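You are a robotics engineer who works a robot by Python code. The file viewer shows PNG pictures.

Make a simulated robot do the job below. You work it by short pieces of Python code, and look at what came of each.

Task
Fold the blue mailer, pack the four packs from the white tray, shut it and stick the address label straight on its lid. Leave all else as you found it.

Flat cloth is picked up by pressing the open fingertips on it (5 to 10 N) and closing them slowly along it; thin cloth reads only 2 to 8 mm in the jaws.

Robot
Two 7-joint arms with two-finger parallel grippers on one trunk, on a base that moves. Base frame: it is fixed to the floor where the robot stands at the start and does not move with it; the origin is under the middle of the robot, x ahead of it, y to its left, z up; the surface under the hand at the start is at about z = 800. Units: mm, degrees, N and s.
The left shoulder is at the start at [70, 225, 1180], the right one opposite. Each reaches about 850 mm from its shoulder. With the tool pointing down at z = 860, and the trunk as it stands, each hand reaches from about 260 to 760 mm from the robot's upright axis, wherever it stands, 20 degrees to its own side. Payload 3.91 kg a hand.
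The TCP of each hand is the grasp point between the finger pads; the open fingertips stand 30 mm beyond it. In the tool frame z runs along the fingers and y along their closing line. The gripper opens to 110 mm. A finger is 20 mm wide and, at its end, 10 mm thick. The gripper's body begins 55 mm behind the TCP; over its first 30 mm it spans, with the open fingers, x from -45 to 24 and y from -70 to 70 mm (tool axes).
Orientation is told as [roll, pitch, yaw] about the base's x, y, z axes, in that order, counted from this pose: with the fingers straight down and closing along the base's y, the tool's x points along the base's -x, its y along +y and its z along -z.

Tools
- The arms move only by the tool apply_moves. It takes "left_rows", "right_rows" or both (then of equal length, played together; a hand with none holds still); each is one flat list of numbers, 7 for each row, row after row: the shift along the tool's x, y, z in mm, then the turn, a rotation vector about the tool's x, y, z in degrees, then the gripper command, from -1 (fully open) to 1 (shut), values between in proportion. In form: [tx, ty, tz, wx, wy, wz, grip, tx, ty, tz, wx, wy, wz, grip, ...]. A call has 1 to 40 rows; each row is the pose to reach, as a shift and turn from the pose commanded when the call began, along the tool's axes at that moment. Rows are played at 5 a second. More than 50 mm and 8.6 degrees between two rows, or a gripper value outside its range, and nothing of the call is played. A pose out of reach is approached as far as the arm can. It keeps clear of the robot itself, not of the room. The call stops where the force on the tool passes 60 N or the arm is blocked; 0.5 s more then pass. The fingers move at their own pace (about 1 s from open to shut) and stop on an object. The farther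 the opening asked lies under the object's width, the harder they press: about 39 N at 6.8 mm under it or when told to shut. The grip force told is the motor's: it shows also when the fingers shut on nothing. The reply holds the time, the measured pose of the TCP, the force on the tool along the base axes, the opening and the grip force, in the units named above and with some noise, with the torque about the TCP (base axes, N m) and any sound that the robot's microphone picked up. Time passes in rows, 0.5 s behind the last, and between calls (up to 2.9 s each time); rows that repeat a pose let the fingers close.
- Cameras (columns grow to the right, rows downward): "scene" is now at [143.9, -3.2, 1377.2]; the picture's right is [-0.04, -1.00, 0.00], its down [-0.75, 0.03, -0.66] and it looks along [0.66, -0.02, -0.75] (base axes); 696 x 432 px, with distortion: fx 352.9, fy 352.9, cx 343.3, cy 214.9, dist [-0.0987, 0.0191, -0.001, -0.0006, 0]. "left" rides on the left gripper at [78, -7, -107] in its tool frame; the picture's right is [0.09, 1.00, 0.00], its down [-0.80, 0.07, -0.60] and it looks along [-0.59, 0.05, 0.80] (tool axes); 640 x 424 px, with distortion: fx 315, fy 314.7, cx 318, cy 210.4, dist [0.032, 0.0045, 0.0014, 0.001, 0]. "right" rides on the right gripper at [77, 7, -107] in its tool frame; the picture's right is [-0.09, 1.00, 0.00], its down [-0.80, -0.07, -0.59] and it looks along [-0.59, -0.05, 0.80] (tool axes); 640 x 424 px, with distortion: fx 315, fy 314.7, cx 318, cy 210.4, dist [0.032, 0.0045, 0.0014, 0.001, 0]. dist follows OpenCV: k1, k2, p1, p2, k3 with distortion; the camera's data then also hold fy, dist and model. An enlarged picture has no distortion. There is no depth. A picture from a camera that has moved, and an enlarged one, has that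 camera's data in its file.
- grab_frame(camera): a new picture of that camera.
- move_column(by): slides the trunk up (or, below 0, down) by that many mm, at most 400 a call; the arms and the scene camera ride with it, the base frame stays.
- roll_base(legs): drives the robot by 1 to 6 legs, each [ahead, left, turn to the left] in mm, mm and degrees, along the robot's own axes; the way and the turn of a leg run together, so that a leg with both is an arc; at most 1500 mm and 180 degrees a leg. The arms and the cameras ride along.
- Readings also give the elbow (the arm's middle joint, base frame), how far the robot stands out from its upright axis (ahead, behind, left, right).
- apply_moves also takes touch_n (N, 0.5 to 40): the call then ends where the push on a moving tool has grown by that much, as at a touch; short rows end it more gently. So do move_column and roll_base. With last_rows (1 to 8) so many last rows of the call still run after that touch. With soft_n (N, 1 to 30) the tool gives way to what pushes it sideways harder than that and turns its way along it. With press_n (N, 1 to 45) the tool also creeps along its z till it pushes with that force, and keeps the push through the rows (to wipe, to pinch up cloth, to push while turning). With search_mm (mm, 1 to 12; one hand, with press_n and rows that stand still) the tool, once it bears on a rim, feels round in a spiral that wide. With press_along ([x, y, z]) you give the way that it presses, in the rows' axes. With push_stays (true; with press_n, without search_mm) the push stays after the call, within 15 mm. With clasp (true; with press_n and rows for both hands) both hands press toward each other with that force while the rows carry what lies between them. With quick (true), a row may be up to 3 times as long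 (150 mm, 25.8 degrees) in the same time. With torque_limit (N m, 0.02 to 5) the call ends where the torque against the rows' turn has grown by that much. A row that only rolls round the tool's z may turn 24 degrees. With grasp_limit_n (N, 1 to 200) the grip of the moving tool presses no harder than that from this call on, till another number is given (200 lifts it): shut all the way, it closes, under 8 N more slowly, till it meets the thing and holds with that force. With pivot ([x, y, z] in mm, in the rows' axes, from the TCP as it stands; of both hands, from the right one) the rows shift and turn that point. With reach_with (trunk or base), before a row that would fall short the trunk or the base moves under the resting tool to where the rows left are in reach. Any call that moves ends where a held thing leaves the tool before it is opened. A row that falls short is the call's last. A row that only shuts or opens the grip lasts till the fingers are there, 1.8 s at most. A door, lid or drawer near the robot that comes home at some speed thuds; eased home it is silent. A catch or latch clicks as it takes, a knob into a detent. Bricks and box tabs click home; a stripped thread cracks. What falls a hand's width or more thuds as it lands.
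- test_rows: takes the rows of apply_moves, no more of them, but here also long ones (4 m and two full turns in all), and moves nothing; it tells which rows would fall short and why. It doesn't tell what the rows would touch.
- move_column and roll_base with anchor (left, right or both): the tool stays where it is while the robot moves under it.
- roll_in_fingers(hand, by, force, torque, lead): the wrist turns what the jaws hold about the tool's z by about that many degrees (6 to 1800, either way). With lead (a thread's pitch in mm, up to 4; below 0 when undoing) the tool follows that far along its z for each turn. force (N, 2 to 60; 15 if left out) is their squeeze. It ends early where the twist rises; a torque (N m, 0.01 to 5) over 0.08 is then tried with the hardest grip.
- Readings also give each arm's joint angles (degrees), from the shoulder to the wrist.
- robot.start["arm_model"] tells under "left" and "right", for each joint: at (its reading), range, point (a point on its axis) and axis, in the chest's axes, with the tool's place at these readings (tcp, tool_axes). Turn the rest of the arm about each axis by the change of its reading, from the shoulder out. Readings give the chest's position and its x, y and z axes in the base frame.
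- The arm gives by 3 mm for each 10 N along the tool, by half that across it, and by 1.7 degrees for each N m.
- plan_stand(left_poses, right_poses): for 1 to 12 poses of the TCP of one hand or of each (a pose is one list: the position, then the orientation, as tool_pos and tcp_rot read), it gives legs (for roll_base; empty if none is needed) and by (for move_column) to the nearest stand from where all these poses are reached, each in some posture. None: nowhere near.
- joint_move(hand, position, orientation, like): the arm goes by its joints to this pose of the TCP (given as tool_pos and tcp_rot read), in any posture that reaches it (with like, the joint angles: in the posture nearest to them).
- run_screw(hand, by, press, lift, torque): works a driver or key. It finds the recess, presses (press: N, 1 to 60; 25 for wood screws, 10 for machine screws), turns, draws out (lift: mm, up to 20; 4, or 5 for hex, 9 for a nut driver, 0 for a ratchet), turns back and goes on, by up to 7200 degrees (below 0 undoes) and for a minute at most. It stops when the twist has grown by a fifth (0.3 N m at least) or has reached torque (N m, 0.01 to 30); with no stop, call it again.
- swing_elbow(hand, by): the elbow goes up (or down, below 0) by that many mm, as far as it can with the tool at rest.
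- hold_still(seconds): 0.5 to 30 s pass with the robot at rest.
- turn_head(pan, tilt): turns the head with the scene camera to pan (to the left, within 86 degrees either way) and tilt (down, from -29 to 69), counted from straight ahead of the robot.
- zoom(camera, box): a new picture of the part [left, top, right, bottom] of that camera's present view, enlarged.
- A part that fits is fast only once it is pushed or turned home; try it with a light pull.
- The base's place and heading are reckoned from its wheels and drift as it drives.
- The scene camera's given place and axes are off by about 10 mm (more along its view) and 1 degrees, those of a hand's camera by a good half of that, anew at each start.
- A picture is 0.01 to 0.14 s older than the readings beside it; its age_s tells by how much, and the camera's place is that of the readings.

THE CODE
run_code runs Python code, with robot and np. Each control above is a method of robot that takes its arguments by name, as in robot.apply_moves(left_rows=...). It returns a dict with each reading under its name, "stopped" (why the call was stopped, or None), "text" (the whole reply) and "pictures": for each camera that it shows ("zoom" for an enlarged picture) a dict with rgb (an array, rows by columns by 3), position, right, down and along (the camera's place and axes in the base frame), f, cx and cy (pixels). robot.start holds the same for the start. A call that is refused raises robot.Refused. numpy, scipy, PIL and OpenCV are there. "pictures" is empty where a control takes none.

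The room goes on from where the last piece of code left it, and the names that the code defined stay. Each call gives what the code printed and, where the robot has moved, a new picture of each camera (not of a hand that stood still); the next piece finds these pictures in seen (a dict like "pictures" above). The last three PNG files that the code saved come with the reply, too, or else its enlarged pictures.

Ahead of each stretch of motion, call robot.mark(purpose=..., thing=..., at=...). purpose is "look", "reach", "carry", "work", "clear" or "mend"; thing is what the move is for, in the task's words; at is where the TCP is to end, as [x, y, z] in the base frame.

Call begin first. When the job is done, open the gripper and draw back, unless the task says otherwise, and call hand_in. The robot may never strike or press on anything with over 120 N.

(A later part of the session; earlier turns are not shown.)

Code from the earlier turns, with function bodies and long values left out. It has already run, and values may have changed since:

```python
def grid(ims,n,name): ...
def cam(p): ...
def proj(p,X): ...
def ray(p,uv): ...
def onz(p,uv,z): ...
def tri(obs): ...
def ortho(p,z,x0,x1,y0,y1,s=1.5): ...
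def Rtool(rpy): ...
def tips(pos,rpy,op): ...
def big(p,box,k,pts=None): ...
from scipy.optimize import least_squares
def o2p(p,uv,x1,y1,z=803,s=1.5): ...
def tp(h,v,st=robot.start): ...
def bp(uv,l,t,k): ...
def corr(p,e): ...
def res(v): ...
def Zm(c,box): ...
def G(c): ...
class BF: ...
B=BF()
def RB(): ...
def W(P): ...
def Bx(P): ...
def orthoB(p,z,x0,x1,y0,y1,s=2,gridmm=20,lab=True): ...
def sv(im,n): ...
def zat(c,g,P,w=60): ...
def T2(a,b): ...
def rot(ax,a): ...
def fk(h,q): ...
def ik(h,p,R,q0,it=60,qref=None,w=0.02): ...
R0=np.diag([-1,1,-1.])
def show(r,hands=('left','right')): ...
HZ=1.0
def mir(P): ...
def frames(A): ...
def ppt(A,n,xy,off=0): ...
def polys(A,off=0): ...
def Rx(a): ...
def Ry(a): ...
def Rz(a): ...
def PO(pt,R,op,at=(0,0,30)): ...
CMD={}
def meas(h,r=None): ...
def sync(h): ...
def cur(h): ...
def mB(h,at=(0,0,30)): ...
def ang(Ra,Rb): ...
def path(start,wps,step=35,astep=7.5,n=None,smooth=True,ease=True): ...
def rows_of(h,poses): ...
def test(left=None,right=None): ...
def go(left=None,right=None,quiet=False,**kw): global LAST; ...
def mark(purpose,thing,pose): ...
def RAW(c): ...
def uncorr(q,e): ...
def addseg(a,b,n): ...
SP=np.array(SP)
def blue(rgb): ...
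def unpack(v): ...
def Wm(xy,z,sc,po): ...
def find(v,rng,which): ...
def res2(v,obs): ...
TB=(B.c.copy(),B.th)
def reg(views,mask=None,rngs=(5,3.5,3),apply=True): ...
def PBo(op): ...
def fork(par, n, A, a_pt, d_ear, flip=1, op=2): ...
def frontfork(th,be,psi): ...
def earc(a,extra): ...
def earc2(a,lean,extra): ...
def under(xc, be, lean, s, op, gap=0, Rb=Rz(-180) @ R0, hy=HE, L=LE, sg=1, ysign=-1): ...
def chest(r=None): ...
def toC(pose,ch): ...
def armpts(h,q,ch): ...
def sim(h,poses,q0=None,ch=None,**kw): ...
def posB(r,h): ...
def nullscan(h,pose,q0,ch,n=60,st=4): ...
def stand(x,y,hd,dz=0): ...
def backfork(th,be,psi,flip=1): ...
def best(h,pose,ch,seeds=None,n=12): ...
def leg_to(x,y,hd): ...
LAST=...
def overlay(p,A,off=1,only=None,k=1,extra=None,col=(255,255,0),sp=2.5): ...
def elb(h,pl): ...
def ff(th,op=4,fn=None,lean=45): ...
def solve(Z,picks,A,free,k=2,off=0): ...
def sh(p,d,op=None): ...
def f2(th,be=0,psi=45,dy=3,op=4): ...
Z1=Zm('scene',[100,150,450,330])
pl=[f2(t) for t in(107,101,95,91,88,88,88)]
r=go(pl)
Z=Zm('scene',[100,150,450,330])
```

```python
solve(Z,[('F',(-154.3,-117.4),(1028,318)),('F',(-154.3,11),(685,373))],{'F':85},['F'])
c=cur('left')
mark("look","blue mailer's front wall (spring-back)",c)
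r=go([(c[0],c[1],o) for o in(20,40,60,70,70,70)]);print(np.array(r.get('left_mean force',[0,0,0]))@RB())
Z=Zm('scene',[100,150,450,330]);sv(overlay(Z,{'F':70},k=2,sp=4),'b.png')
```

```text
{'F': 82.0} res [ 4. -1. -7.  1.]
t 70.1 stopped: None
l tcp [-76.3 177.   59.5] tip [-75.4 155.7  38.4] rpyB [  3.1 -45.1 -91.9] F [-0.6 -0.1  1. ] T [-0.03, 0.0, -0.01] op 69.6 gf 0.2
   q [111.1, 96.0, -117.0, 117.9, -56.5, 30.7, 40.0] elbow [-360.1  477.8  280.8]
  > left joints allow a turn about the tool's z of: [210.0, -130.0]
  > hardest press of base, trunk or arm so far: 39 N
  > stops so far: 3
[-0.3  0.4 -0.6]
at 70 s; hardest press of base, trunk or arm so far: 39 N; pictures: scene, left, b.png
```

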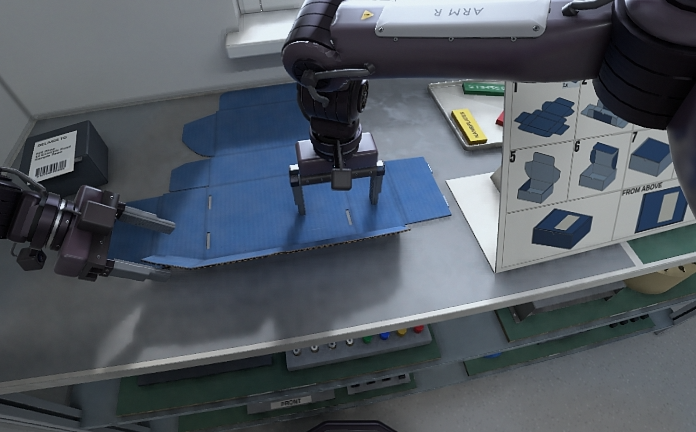

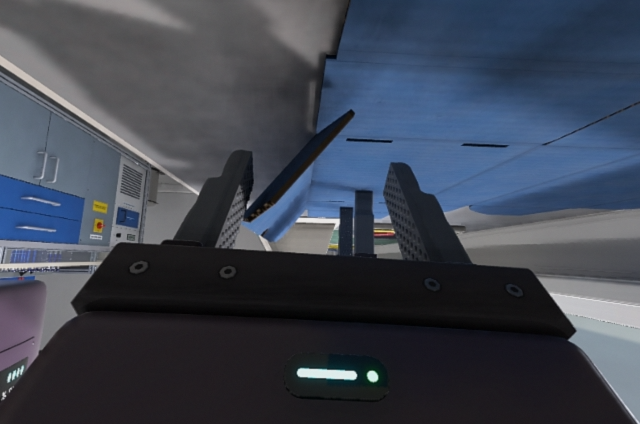

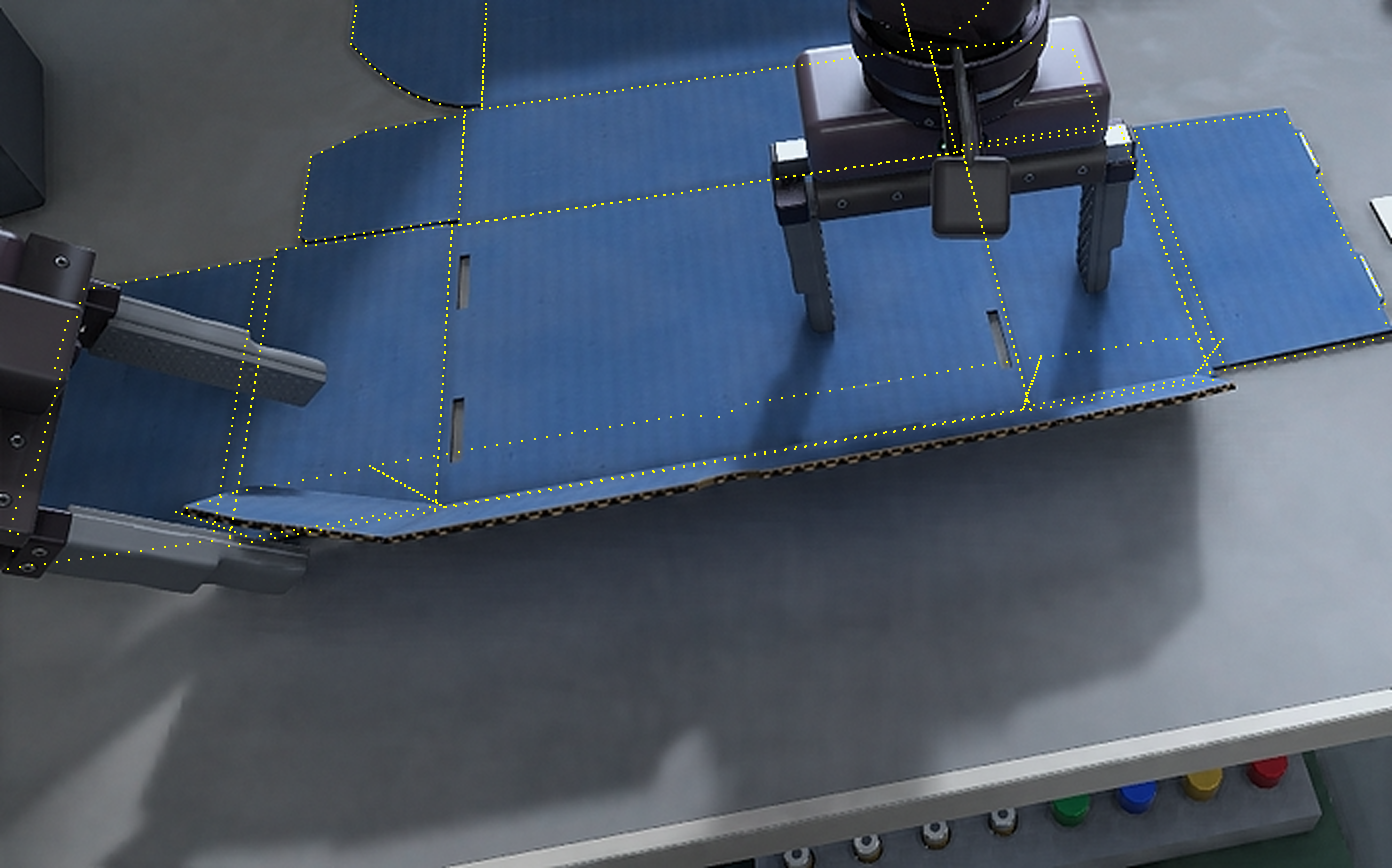

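```python
solve(Z,[('F',(-154.3,117.4),(389,541)),('F',(-154.3,-11),(757,472)),('eFL',(-136.4,189.5),(186,509)),('eFR',(-136.4,-189.5),(1236,386))],{'F':50,'eFL':20},['F','eFL','eFR'])
Zl=Zm('left',[170,60,490,280]);sv(overlay(Zl,{'F':50,'eFL':22},k=2,only=['F','eFL','base']),'a.png')
```

```text
{'F': 51.7, 'eFL': 16.7, 'eFR': 0.9} res [-12.  -1.  -1.   4.  -7.  -1.  -4.   1.]
at 70 s; hardest press of base, trunk or arm so far: 39 N; pictures: a.png
```

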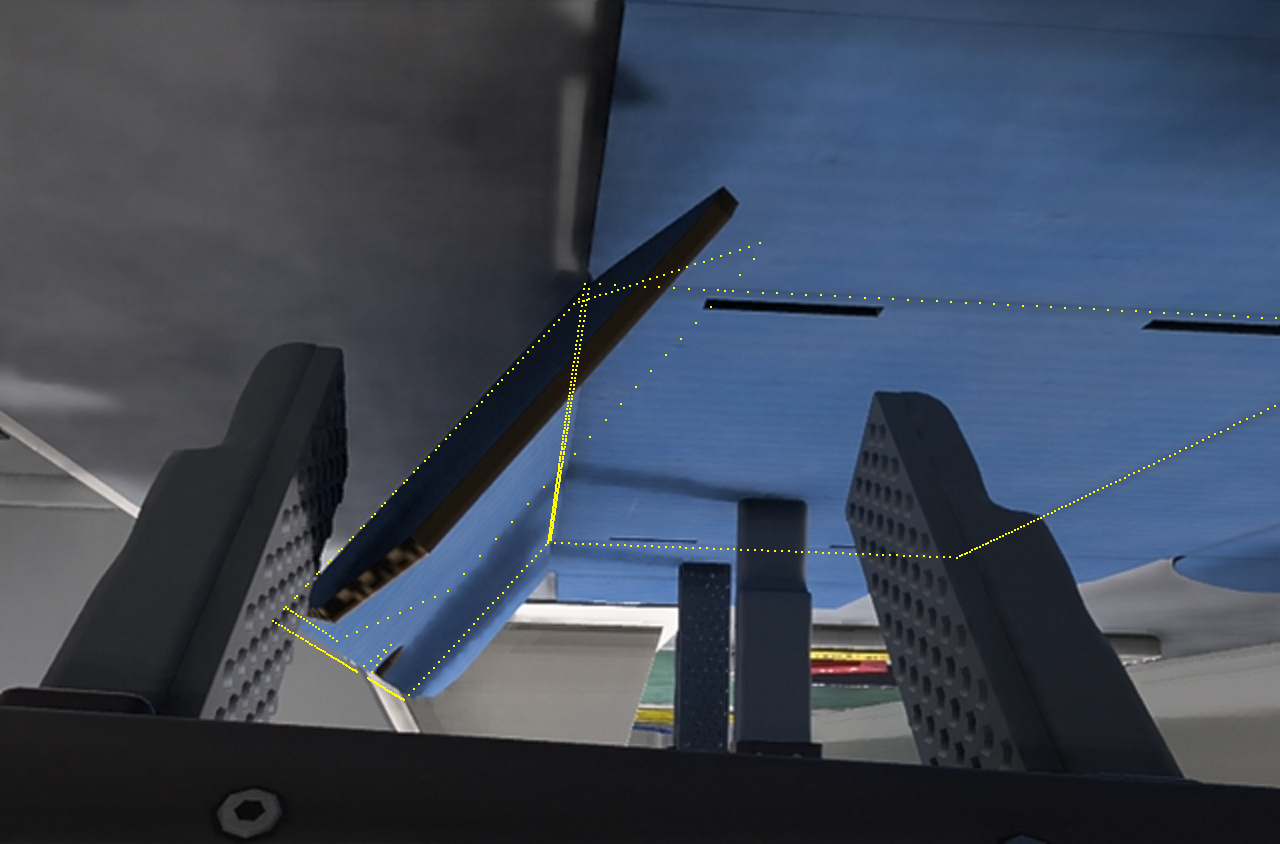

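```python
sync('left');sync('right')
def hold_to(x,y,N=25,R=None,op=110,via=None,h='right',z=6,**kw):
    R=R0 if R is None else R
    c=cur(h);t=c[0]+30*c[1][:,2]
    return path(c,via or [PO([(t[0]*2+x)/3,(t[1]*2+y)/3,10],c[1],op),PO([x,y,z],R,op)],step=14,**kw)
RV=Rz(-90)@R0
def wallpush(th,r,y,hx=-76.7,sg=1,R=RV,op=70,gap=0):
    t=np.radians(th);d=np.array([-np.cos(t)*sg,0,np.sin(t)]);n=np.array([-np.sin(t)*sg,0,-np.cos(t)])
    return PO(np.array([hx,y,HZ])+r*d+(1.2+gap)*n,R,op,(0,-sg*op/2,30))
c=cur('left')
pl=path(c,[PO([-128,145,44],Rx(-32)@RV,70,PBo(70)),PO([-131,90,47],RV,70,PBo(70))],step=25,astep=6)
pr=hold_to(24,-102,R=R0,n=len(pl))
elb('left',pl);test(pl,pr)
mark("reach","blue mailer's front wall",pl[-1])
r=go(pl,pr,quiet=True)
r=go(right=[cur('right')]*6,press_n=25,push_stays=True)
sv(overlay(Zm('scene',[100,150,450,330]),{'F':52,'eFL':15},k=2,sp=4),'b.png')
```

```text
left err 0.0 0.0 elbow min [-351.1  361.8  286.4] max [-182.8  478.5  378.8] 
  qmin [ 111.9   50.4 -115.7  119.7  -81.    13.1   43.1] qmax [ 115.9   94.1 -110.7  126.3  -59.7   27.7   81.8]
test: every row is in reach
t 74.2 stopped: None
r tcp [  18.  -100.5   31.9] tip [  17.7 -100.5    1.9] rpyB [ 0.   0.6 -0. ] F [-12.1  -2.3  24.3] T [0.02, 0.22, 0.0] op 109.9 gf 0.0
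   q [102.8, -4.2, -114.0, 60.8, -74.6, 23.8, 144.1] elbow [-204.8 -278.   355.3]
  > right joints allow a turn about the tool's z of: [30.0, -340.0]
  > hardest press of base, trunk or arm so far: 39 N
  > stops so far: 3
at 74 s; hardest press of base, trunk or arm so far: 39 N; pictures: scene, right, left, b.png
```

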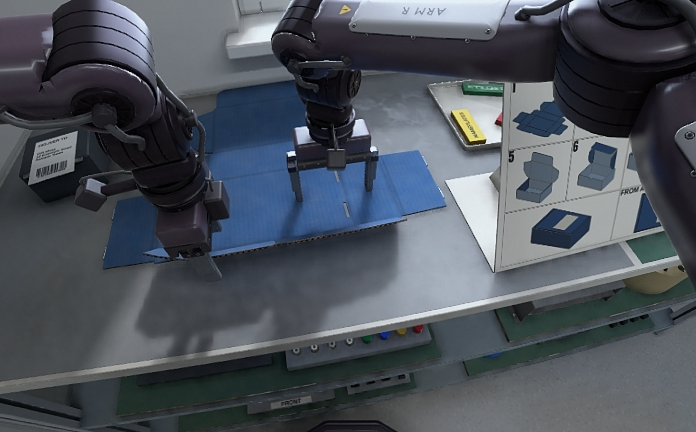

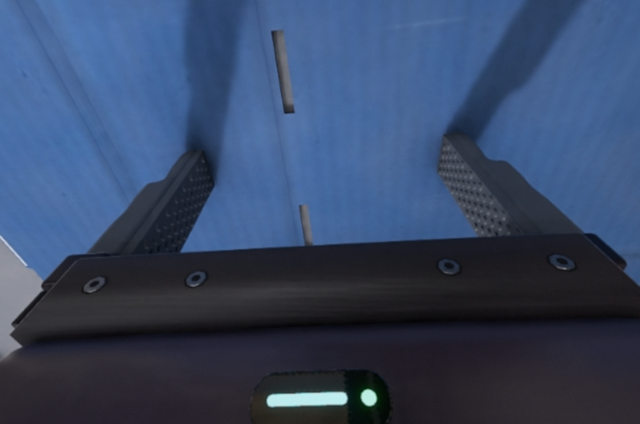

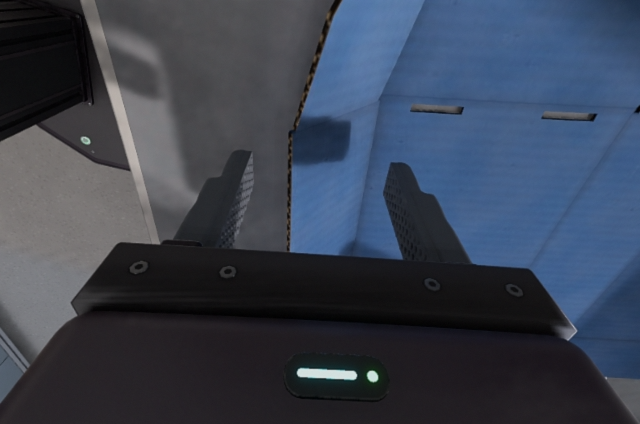

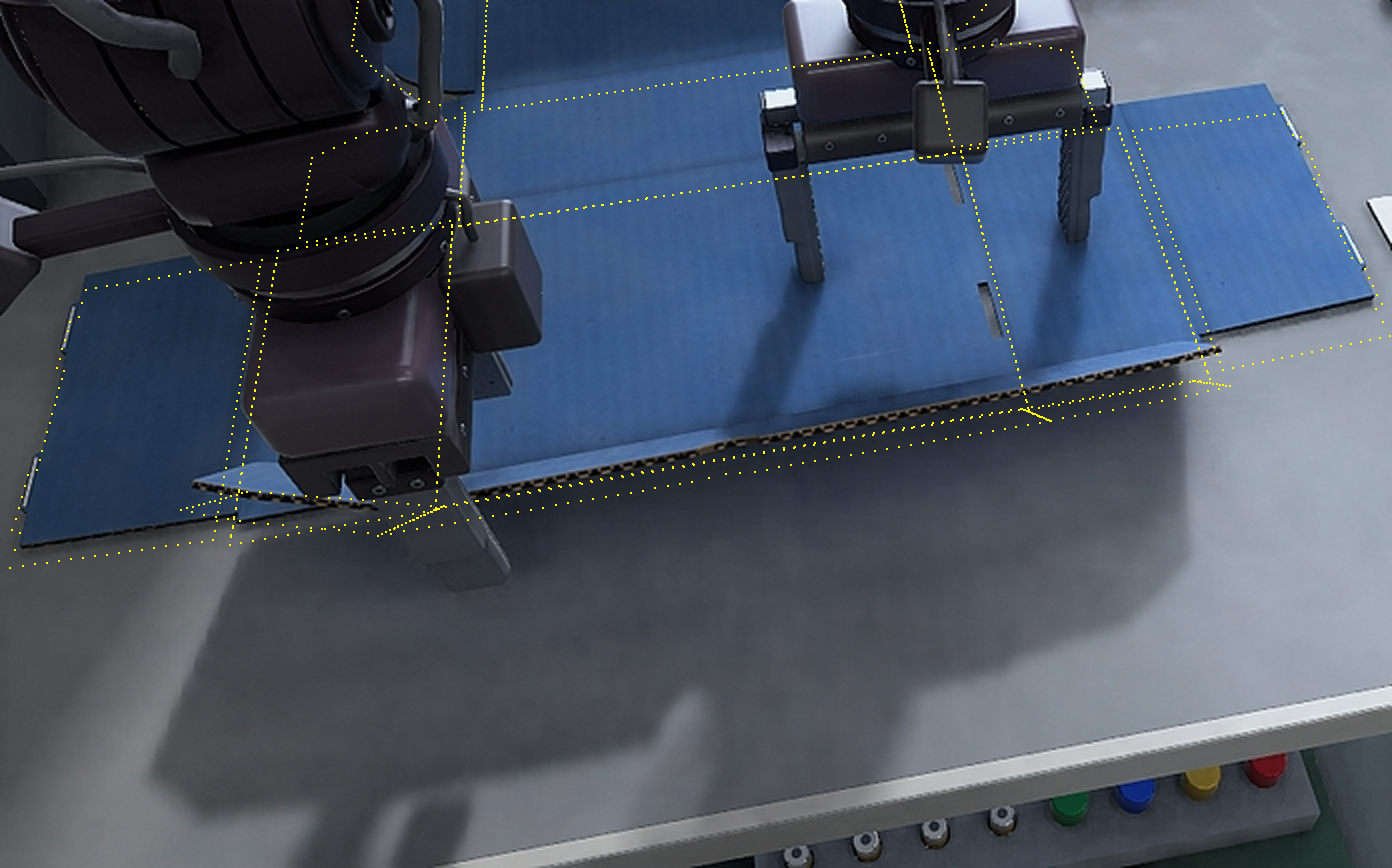

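```python
def syncF(h):
    p,R=meas(h);F=np.array(LAST.get(h+'_mean force',LAST[h+'_force']),float)
    if np.linalg.norm(F-np.array(LAST[h+'_force']))>2.5:F=np.array(LAST[h+'_force'],float)
    f=R.T@F;CMD[h]=(p-R@(f*np.array([.15,.15,.3])),R)
syncF('right');c=cur('right')
pr=path(c,[sh(c,[-37,0,0])],step=9)
mark("mend","blue mailer (draw it off the wall)",pr[-1])
r=go(right=pr,press_n=20,push_stays=True)
syncF('right');c=cur('right');print(c[0])
t=mB('right')
pr=path(c,[PO([t[0],t[1],11],R0,110),PO([t[0]+12,t[1],12],R0,110),PO([t[0]+20,t[1],6],R0,110)],step=9,smooth=False,ease=False)
mark("work","blue mailer (hold its base down)",pr[-1])
r=go(right=pr,quiet=True)
r=go(right=[cur('right')]*6,press_n=25,push_stays=True)
mk=(SP[:,0]>-80)
old=(B.c.copy(),B.th)
B.c[:2]+=RB()[:2,:2]@np.array([-21,0])
zs=Zm('scene',[80,70,470,330])
reg([zs],mask=mk,rngs=(14,9,5,3))
sv(overlay(zs,{'F':60,'eFL':15},k=2,sp=4),'b.png');show(LAST)
```

```text
t 75.6 stopped: None
r tcp [  -9.9 -100.4   31.8] tip [  -9.6 -100.4    1.8] rpyB [ 0.  -0.5 -0.2] F [ 8.4  0.2 20.1] T [-0.03, -0.17, -0.02] op 109.9 gf 0.1
   q [103.3, 2.0, -110.0, 73.8, -74.5, 17.7, 150.8] elbow [-206.5 -309.7  360.5]
  > right joints allow a turn about the tool's z of: [20.0, -350.0]
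  > hardest press of base, trunk or arm so far: 39 N
  > stops so far: 3
[ -11.1 -100.4   25.8]
t 79.0 stopped: None
r tcp [   6.8 -102.3   32. ] tip [   6.5 -102.3    2. ] rpyB [-0.   0.6  0.2] F [-3.6 -1.7 25.1] T [0.0, -0.05, 0.07] op 110.0 gf 0.1
   q [104.7, -1.9, -114.7, 67.1, -72.4, 23.6, 147.8] elbow [-206.8 -288.2  364.2]
  > right joints allow a turn about the tool's z of: [30.0, -340.0]
  > hardest press of base, trunk or arm so far: 39 N
  > stops so far: 3
reg 24 [578.12, -159.09, -15.57] was [ 568.3 -155.6] -15.18 rms 0.66
t 79.0 stopped: None
l tcp [-86.   89.4  76.3] tip [-85.9  89.6  46.3] rpyB [  0.2   0.4 -89.5] F [ 0.3 -0.   0.1] T [0.01, 0.0, 0.02] op 69.6 gf 0.0
   q [123.2, 48.5, -119.0, 124.4, -75.6, 15.5, 83.8] elbow [-180.9  355.9  403.2]
r tcp [  18.1 -101.4   32. ] tip [  17.7 -101.4    2. ] rpyB [0.  0.6 0.6] F [-3.6 -1.7 25.1] T [0.0, -0.05, 0.07] op 110.0 gf 0.1
   q [104.7, -1.9, -114.7, 67.1, -72.4, 23.6, 147.8] elbow [-194.2 -288.7  364.2]
  > right joints allow a turn about the tool's z of: [30.0, -340.0]
  > hardest press of base, trunk or arm so far: 39 N
  > stops so far: 3
at 79 s; hardest press of base, trunk or arm so far: 39 N; pictures: scene, right, b.png
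```

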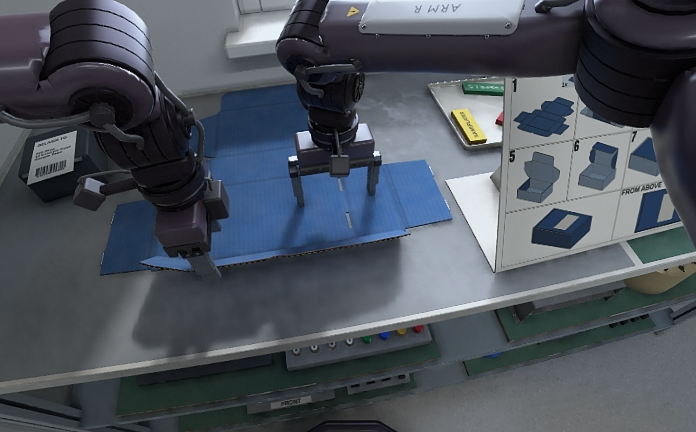

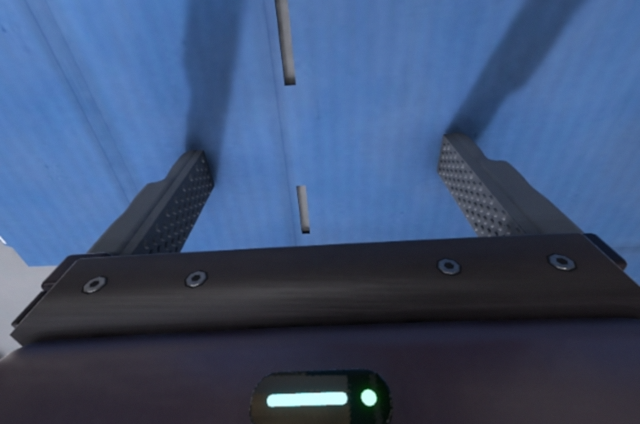

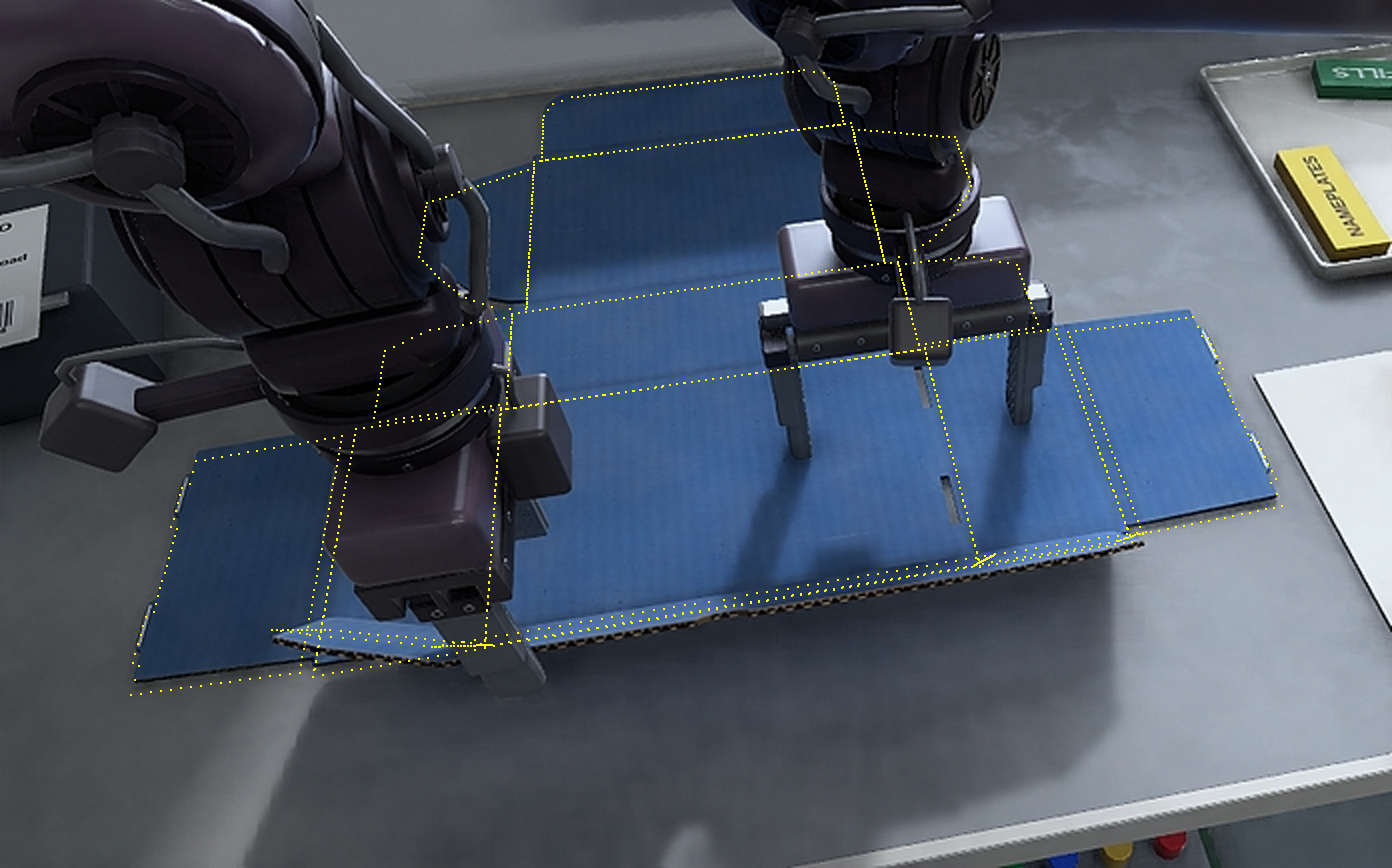

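```python
B.c[:2]+=RB()[:2,:2]@np.array([7,0])
reg([zs],mask=mk,rngs=(6,5,3));reg([G('left')],mask=mk,apply=False);reg([G('right')],mask=mk,apply=False)
sv(overlay(zs,{'F':52,'eFL':15},k=2,sp=4),'b.png');show(LAST)
def tableP(P): return (W(P)-TB[0])@Rz(TB[1])
print('box centre in table frame',tableP([0,0,0]),B.th-TB[1])
```

```text
reg 60 [584.63, -160.9, -15.61] was [ 584.9 -161. ] -15.57 rms 0.42
reg 17 [585.62, -160.93, -15.72] was [ 584.6 -160.9] -15.61 rms 0.26
reg 18 [584.3, -158.81, -15.64] was [ 584.6 -160.9] -15.61 rms 0.28
t 79.0 stopped: None
l tcp [-92.8  89.3  76.3] tip [-92.7  89.5  46.3] rpyB [  0.2   0.4 -89.5] F [ 0.3 -0.   0.1] T [0.01, 0.0, 0.02] op 69.6 gf 0.0
   q [123.2, 48.5, -119.0, 124.4, -75.6, 15.5, 83.8] elbow [-187.9  355.7  403.2]
r tcp [  11.4 -101.4   32. ] tip [  11.1 -101.4    2. ] rpyB [0.  0.6 0.6] F [-3.6 -1.7 25.1] T [0.0, -0.05, 0.07] op 110.0 gf 0.1
   q [104.7, -1.9, -114.7, 67.1, -72.4, 23.6, 147.8] elbow [-200.8 -288.9  364.2]
  > right joints allow a turn about the tool's z of: [30.0, -340.0]
  > hardest press of base, trunk or arm so far: 39 N
  > stops so far: 3
box centre in table frame [-1.8 -7.8 -0.4] 0.7036681551866497
at 79 s; hardest press of base, trunk or arm so far: 39 N; pictures: b.png
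```

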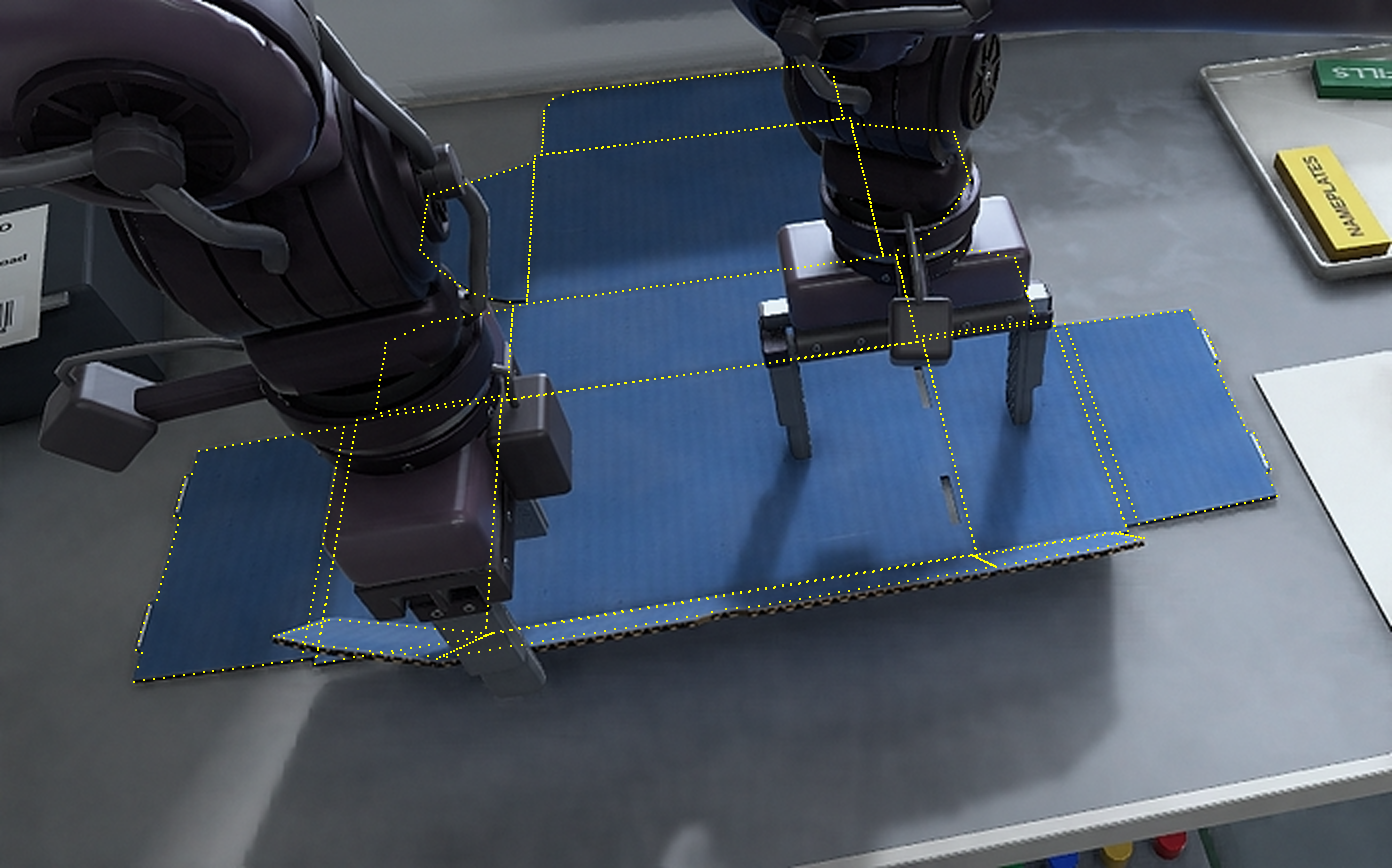

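```python
sync('left')
w=[PO([-118,90,46],RV,70,PBo(70)),PO([-100,90,48],RV,70,PBo(70))]+[wallpush(t,r_,90) for t,r_ in((90,50),(105,54),(120,57),(135,58),(150,58),(162,58),(172,58))]
pl=path(cur('left'),w,step=6,ease=False)
elb('left',pl);print(len(pl))
mark("work","blue mailer's front wall",pl[-1])
r=go(pl+pl[-1:]*3,touch_n=12);print(np.array(r.get('left_mean force',[0,0,0]))@RB(),mB('left',PBo(70)))
Z1=Zm('scene',[100,150,450,330]);sv(overlay(Z1,{'F':170},k=2,sp=4),'a.png')
```

```text
left err 0.1 0.0 elbow min [-186.3  309.   389.8] max [-153.2  352.7  408. ] 
  qmin [ 114.9   38.5 -124.1   97.4  -75.2   15.7   66.9] qmax [ 122.5   47.8 -119.6  122.   -69.9   19.    81.7]
22
t 83.1 stopped: stopped in row 15 (left hand): the force on the tool changed by as much as was asked; the commanded pose now lies on the row's line, as far along as the tool got
l tcp [-19.2  91.   85.4] tip [-19.8  90.7  55.4] rpyB [ -1.1  -0.5 -90.2] F [-5.7 -0.9  1.8] T [-0.02, 0.2, 0.04] op 70.4 gf 2.7
   q [121.1, 43.3, -120.9, 106.5, -75.5, 19.9, 70.3] elbow [-172.8  333.4  404.7]
  > left joints allow a turn about the tool's z of: [250.0, -100.0]
  > hardest press of base, trunk or arm so far: 39 N
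  > stops so far: 3
  > stopped in row 15 (left hand): the force on the tool changed by as much as was asked; the commanded pose now lies on the row's line, as far along as the tool got
[0. 0. 0.] [-54.8  90.8  56.1]
at 83 s; hardest press of base, trunk or arm so far: 39 N; pictures: scene, left, a.png
```

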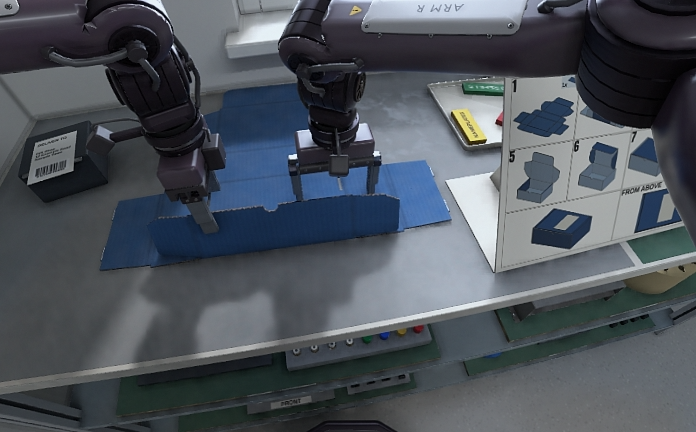

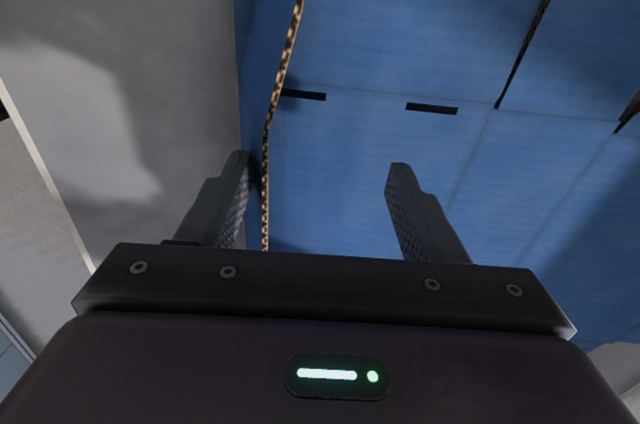

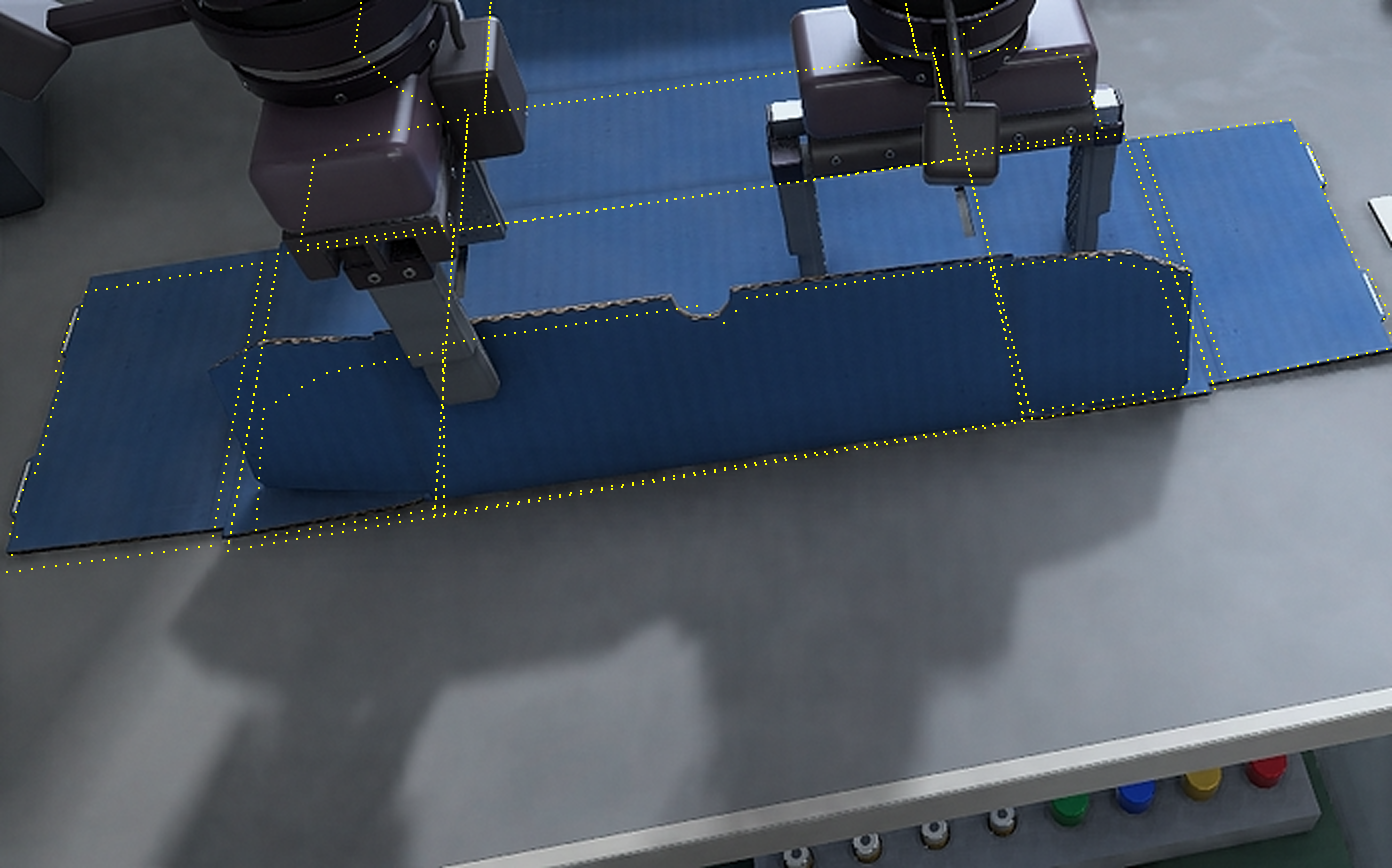

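```python
a=Zm('scene',[140,205,240,275]);b=Zm('left',[200,0,400,130]);c_=G('right')
grid([a['rgb'],b['rgb']],2,'a.png');sv(c_['rgb'],'b.png');show(LAST,['right'])
zs=Zm('scene',[80,70,470,330]);reg([zs],mask=mk,rngs=(12,8,5,3),apply=False)
```

```text
t 83.1 stopped: stopped in row 15 (left hand): the force on the tool changed by as much as was asked; the commanded pose now lies on the row's line, as far along as the tool got
r tcp [  12.5 -100.7   33.7] tip [  12.4 -100.4    3.7] rpyB [ 0.6  0.2 -0.4] F [ 2.1 -0.1 25.3] T [0.26, -0.09, -0.47] op 110.0 gf 0.1
   q [104.5, -1.5, -114.3, 67.1, -72.1, 23.4, 148.6] elbow [-201.  -293.3  364.3]
  > left joints allow a turn about the tool's z of: [250.0, -100.0]
  > hardest press of base, trunk or arm so far: 39 N
  > stops so far: 3
  > stopped in row 15 (left hand): the force on the tool changed by as much as was asked; the commanded pose now lies on the row's line, as far along as the tool got
reg 52 [588.47, -160.94, -16.61] was [ 584.6 -160.9] -15.61 rms 0.5
at 83 s; hardest press of base, trunk or arm so far: 39 N; pictures: a.png, b.png
```

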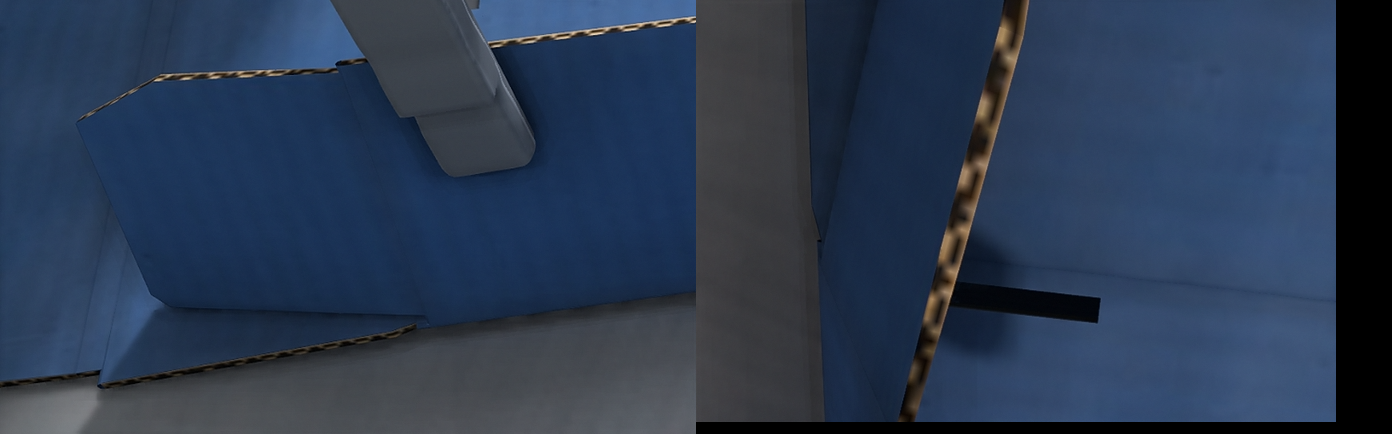

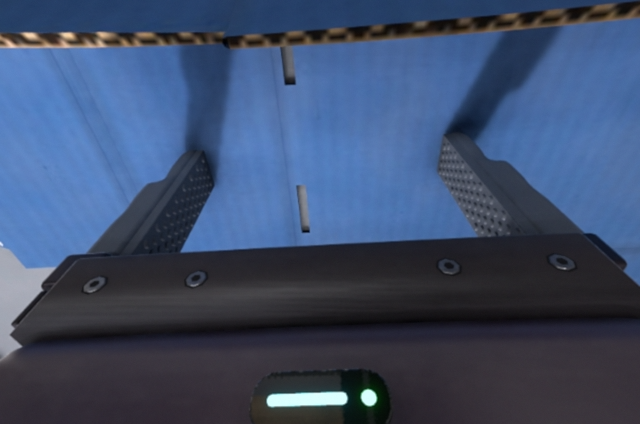

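```python
syncF('left')
w=[wallpush(90,52,90),PO([-100,95,49],RV,70,PBo(70)),PO([-126,104,46],RV,70,PBo(70))]
pl=path(cur('left'),w,step=12)
mark("mend","blue mailer's front-left ear",pl[-1])
r=go(pl+pl[-1:]*2);print(np.array(r.get('left_mean force',[0,0,0]))@RB(),mB('left',PBo(70)))
zs=Zm('scene',[80,70,470,330]);reg([zs],mask=mk,rngs=(10,8,5,3))
Z=Zm('scene',[100,150,450,330]);sv(overlay(Z,{'F':60,'eFL':15},k=2,sp=4),'a.png')
```

```text
t 85.6 stopped: None
l tcp [-91.7 104.   72.9] tip [-91.2 104.1  42.9] rpyB [  1.    0.3 -89.7] F [-0.9  0.3  0.2] T [-0.0, 0.04, -0.01] op 69.8 gf 0.0
   q [123.4, 51.4, -120.3, 125.1, -75.8, 13.5, 81.3] elbow [-193.1  368.2  400.6]
  > left joints allow a turn about the tool's z of: [250.0, -90.0]
  > hardest press of base, trunk or arm so far: 39 N
  > stops so far: 3
[-0.2 -0.1  0.1] [-126.2  103.9   42.3]
reg 65 [588.85, -160.69, -16.75] was [ 584.6 -160.9] -15.61 rms 0.51
at 86 s; hardest press of base, trunk or arm so far: 39 N; pictures: scene, left, a.png
```

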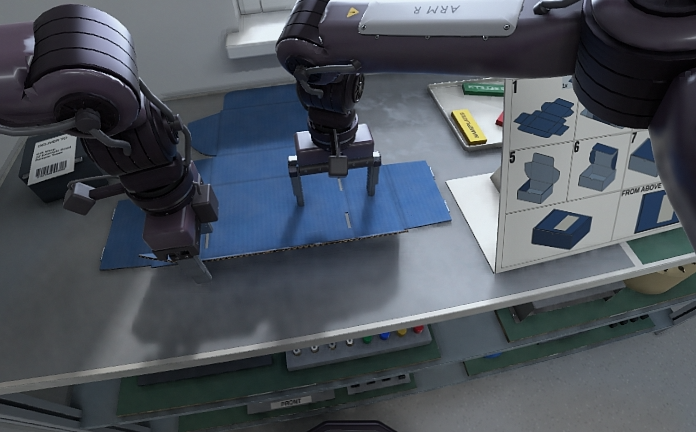

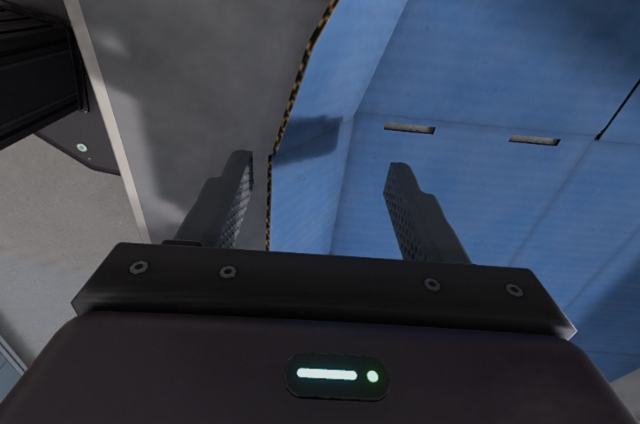

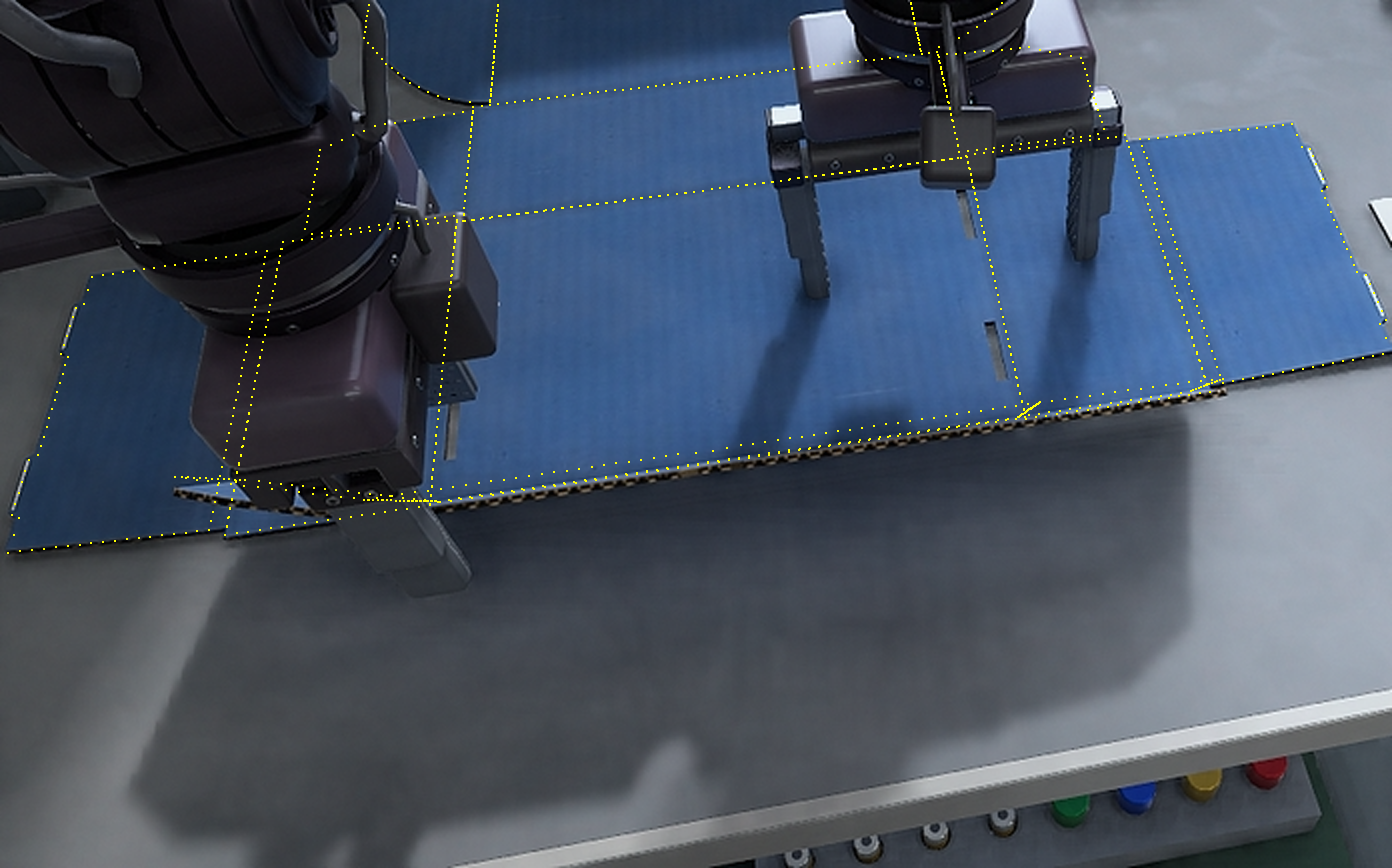

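```python
solve(Z,[('eFL',(-136.4,189.5),(175,492)),('eFR',(-136.4,-189.5),(1226,392)),('F',(-154.3,-117.4),(1041,419))],{'F':55,'eFL':15},['F','eFL','eFR'])
def wallfork(th,r,y,op=3.5,lean=None,hx=-76.7):
    t=np.radians(th);d=np.array([-np.cos(t),0,np.sin(t)]);n=np.array([-np.sin(t),0,-np.cos(t)])
    R=Ry(th-90 if lean is None else lean)@RV
    return PO(np.array([hx,y,HZ])+r*d+1.75*n,R,op,PBo(op))
w=[PO([-121,119,45],RV,60,PBo(60)),PO([-98,119,47],RV,40,PBo(40)),wallfork(88,48,119,14,0)]
pl=path(cur('left'),w,step=10)+[wallfork(90,48,119,3.5)]*3
pl2=[wallfork(t,48,119) for t in(93,98,104,110,116,122,127,131,135,135,135)]
elb('left',pl+pl2);test(pl+pl2)
mark("work","blue mailer's front wall",pl2[-1])
r=go(pl);print(np.array(r.get('left_mean force',[0,0,0]))@RB())
if not r['stopped']:
    r=go(pl2,touch_n=14,torque_limit=0.8);print(np.array(r.get('left_mean force',[0,0,0]))@RB());show(r,['right'])
Z=Zm('scene',[100,150,450,330]);sv(overlay(Z,{'F':135},k=2,sp=4),'a.png')
```

```text
{'F': 56.0, 'eFL': 14.7, 'eFR': -0.2} res [-2. -0. -2.  0.  1.  0.]
left err 13.9 7.1 elbow min [-215.5  206.8  393.6] max [-133.8  372.7  408.6] 
  qmin [ 112.5   18.  -147.    70.6  -84.    14.5   36.2] qmax [ 124.    53.8 -121.2  123.6  -76.4   68.1   77.4]
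test: left hand would fall short: row 15, 16, 17, 18 (row 15: joint 3, 5 at its end (1 is at the shoulder); short by 6.0 mm and 4.0 degrees; the last pose is in reach with the trunk moved by 250.0 mm; with reach_with the robot looks for a place from which the rows are in reach)
t 87.1 stopped: None
l tcp [-76.9 117.6  76.5] tip [-76.5 117.8  46.5] rpyB [  0.7   0.3 -89.6] F [-3.  -0.1  1. ] T [0.02, 0.1, -0.03] op 4.1 gf 3.1
   q [123.6, 53.1, -121.1, 120.9, -77.4, 14.2, 74.1] elbow [-208.8  369.   395.7]
  > left joints allow a turn about the tool's z of: [250.0, -100.0]
  > hardest press of base, trunk or arm so far: 39 N
  > stops so far: 3
[-2.6 -0.5 -0.2]
t 89.8 stopped: stopped in row 8 (left hand): the held thing left the tool; the commanded pose is now the measured one
l tcp [-35.9 119.4  66.4] tip [-52.1 119.5  41.2] rpyB [-32.7  -0.  -90.1] F [-3.   1.7 -0.3] T [-0.02, 0.02, -0.03] op 3.7 gf 0.7
   q [118.9, 23.4, -143.3, 80.7, -79.8, 59.6, 45.2] elbow [-144.4  236.7  420.2]
  > left hand out of reach, approached as far as the arm can: row 8 (row 8: joint 3, 5 at its end (1 is at the shoulder); short by 7.0 mm and 4.0 degrees)
  > left joints allow a turn about the tool's z of: [220.0, -130.0]
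  > hardest press of base, trunk or arm so far: 39 N
  > stops so far: 3
  > stopped in row 8 (left hand): the held thing left the tool; the commanded pose is now the measured one
[0. 0. 0.]
t 89.8 stopped: stopped in row 8 (left hand): the held thing left the tool; the commanded pose is now the measured one
r tcp [  10.1 -103.2   33.3] tip [  10.  -103.1    3.3] rpyB [0.1 0.3 1. ] F [ 0.7  0.5 26.6] T [-0.12, -0.1, -0.42] op 109.9 gf 0.0
   q [104.5, -2.0, -114.6, 66.8, -72.4, 23.3, 148.5] elbow [-194.8 -295.6  362.7]
  > left hand out of reach, approached as far as the arm can: row 8 (row 8: joint 3, 5 at its end (1 is at the shoulder); short by 7.0 mm and 4.0 degrees)
  > left joints allow a turn about the tool's z of: [220.0, -130.0]
  > hardest press of base, trunk or arm so far: 39 N
  > stops so far: 3
  > stopped in row 8 (left hand): the held thing left the tool; the commanded pose is now the measured one
at 90 s; hardest press of base, trunk or arm so far: 39 N; pictures: scene, left, a.png
```

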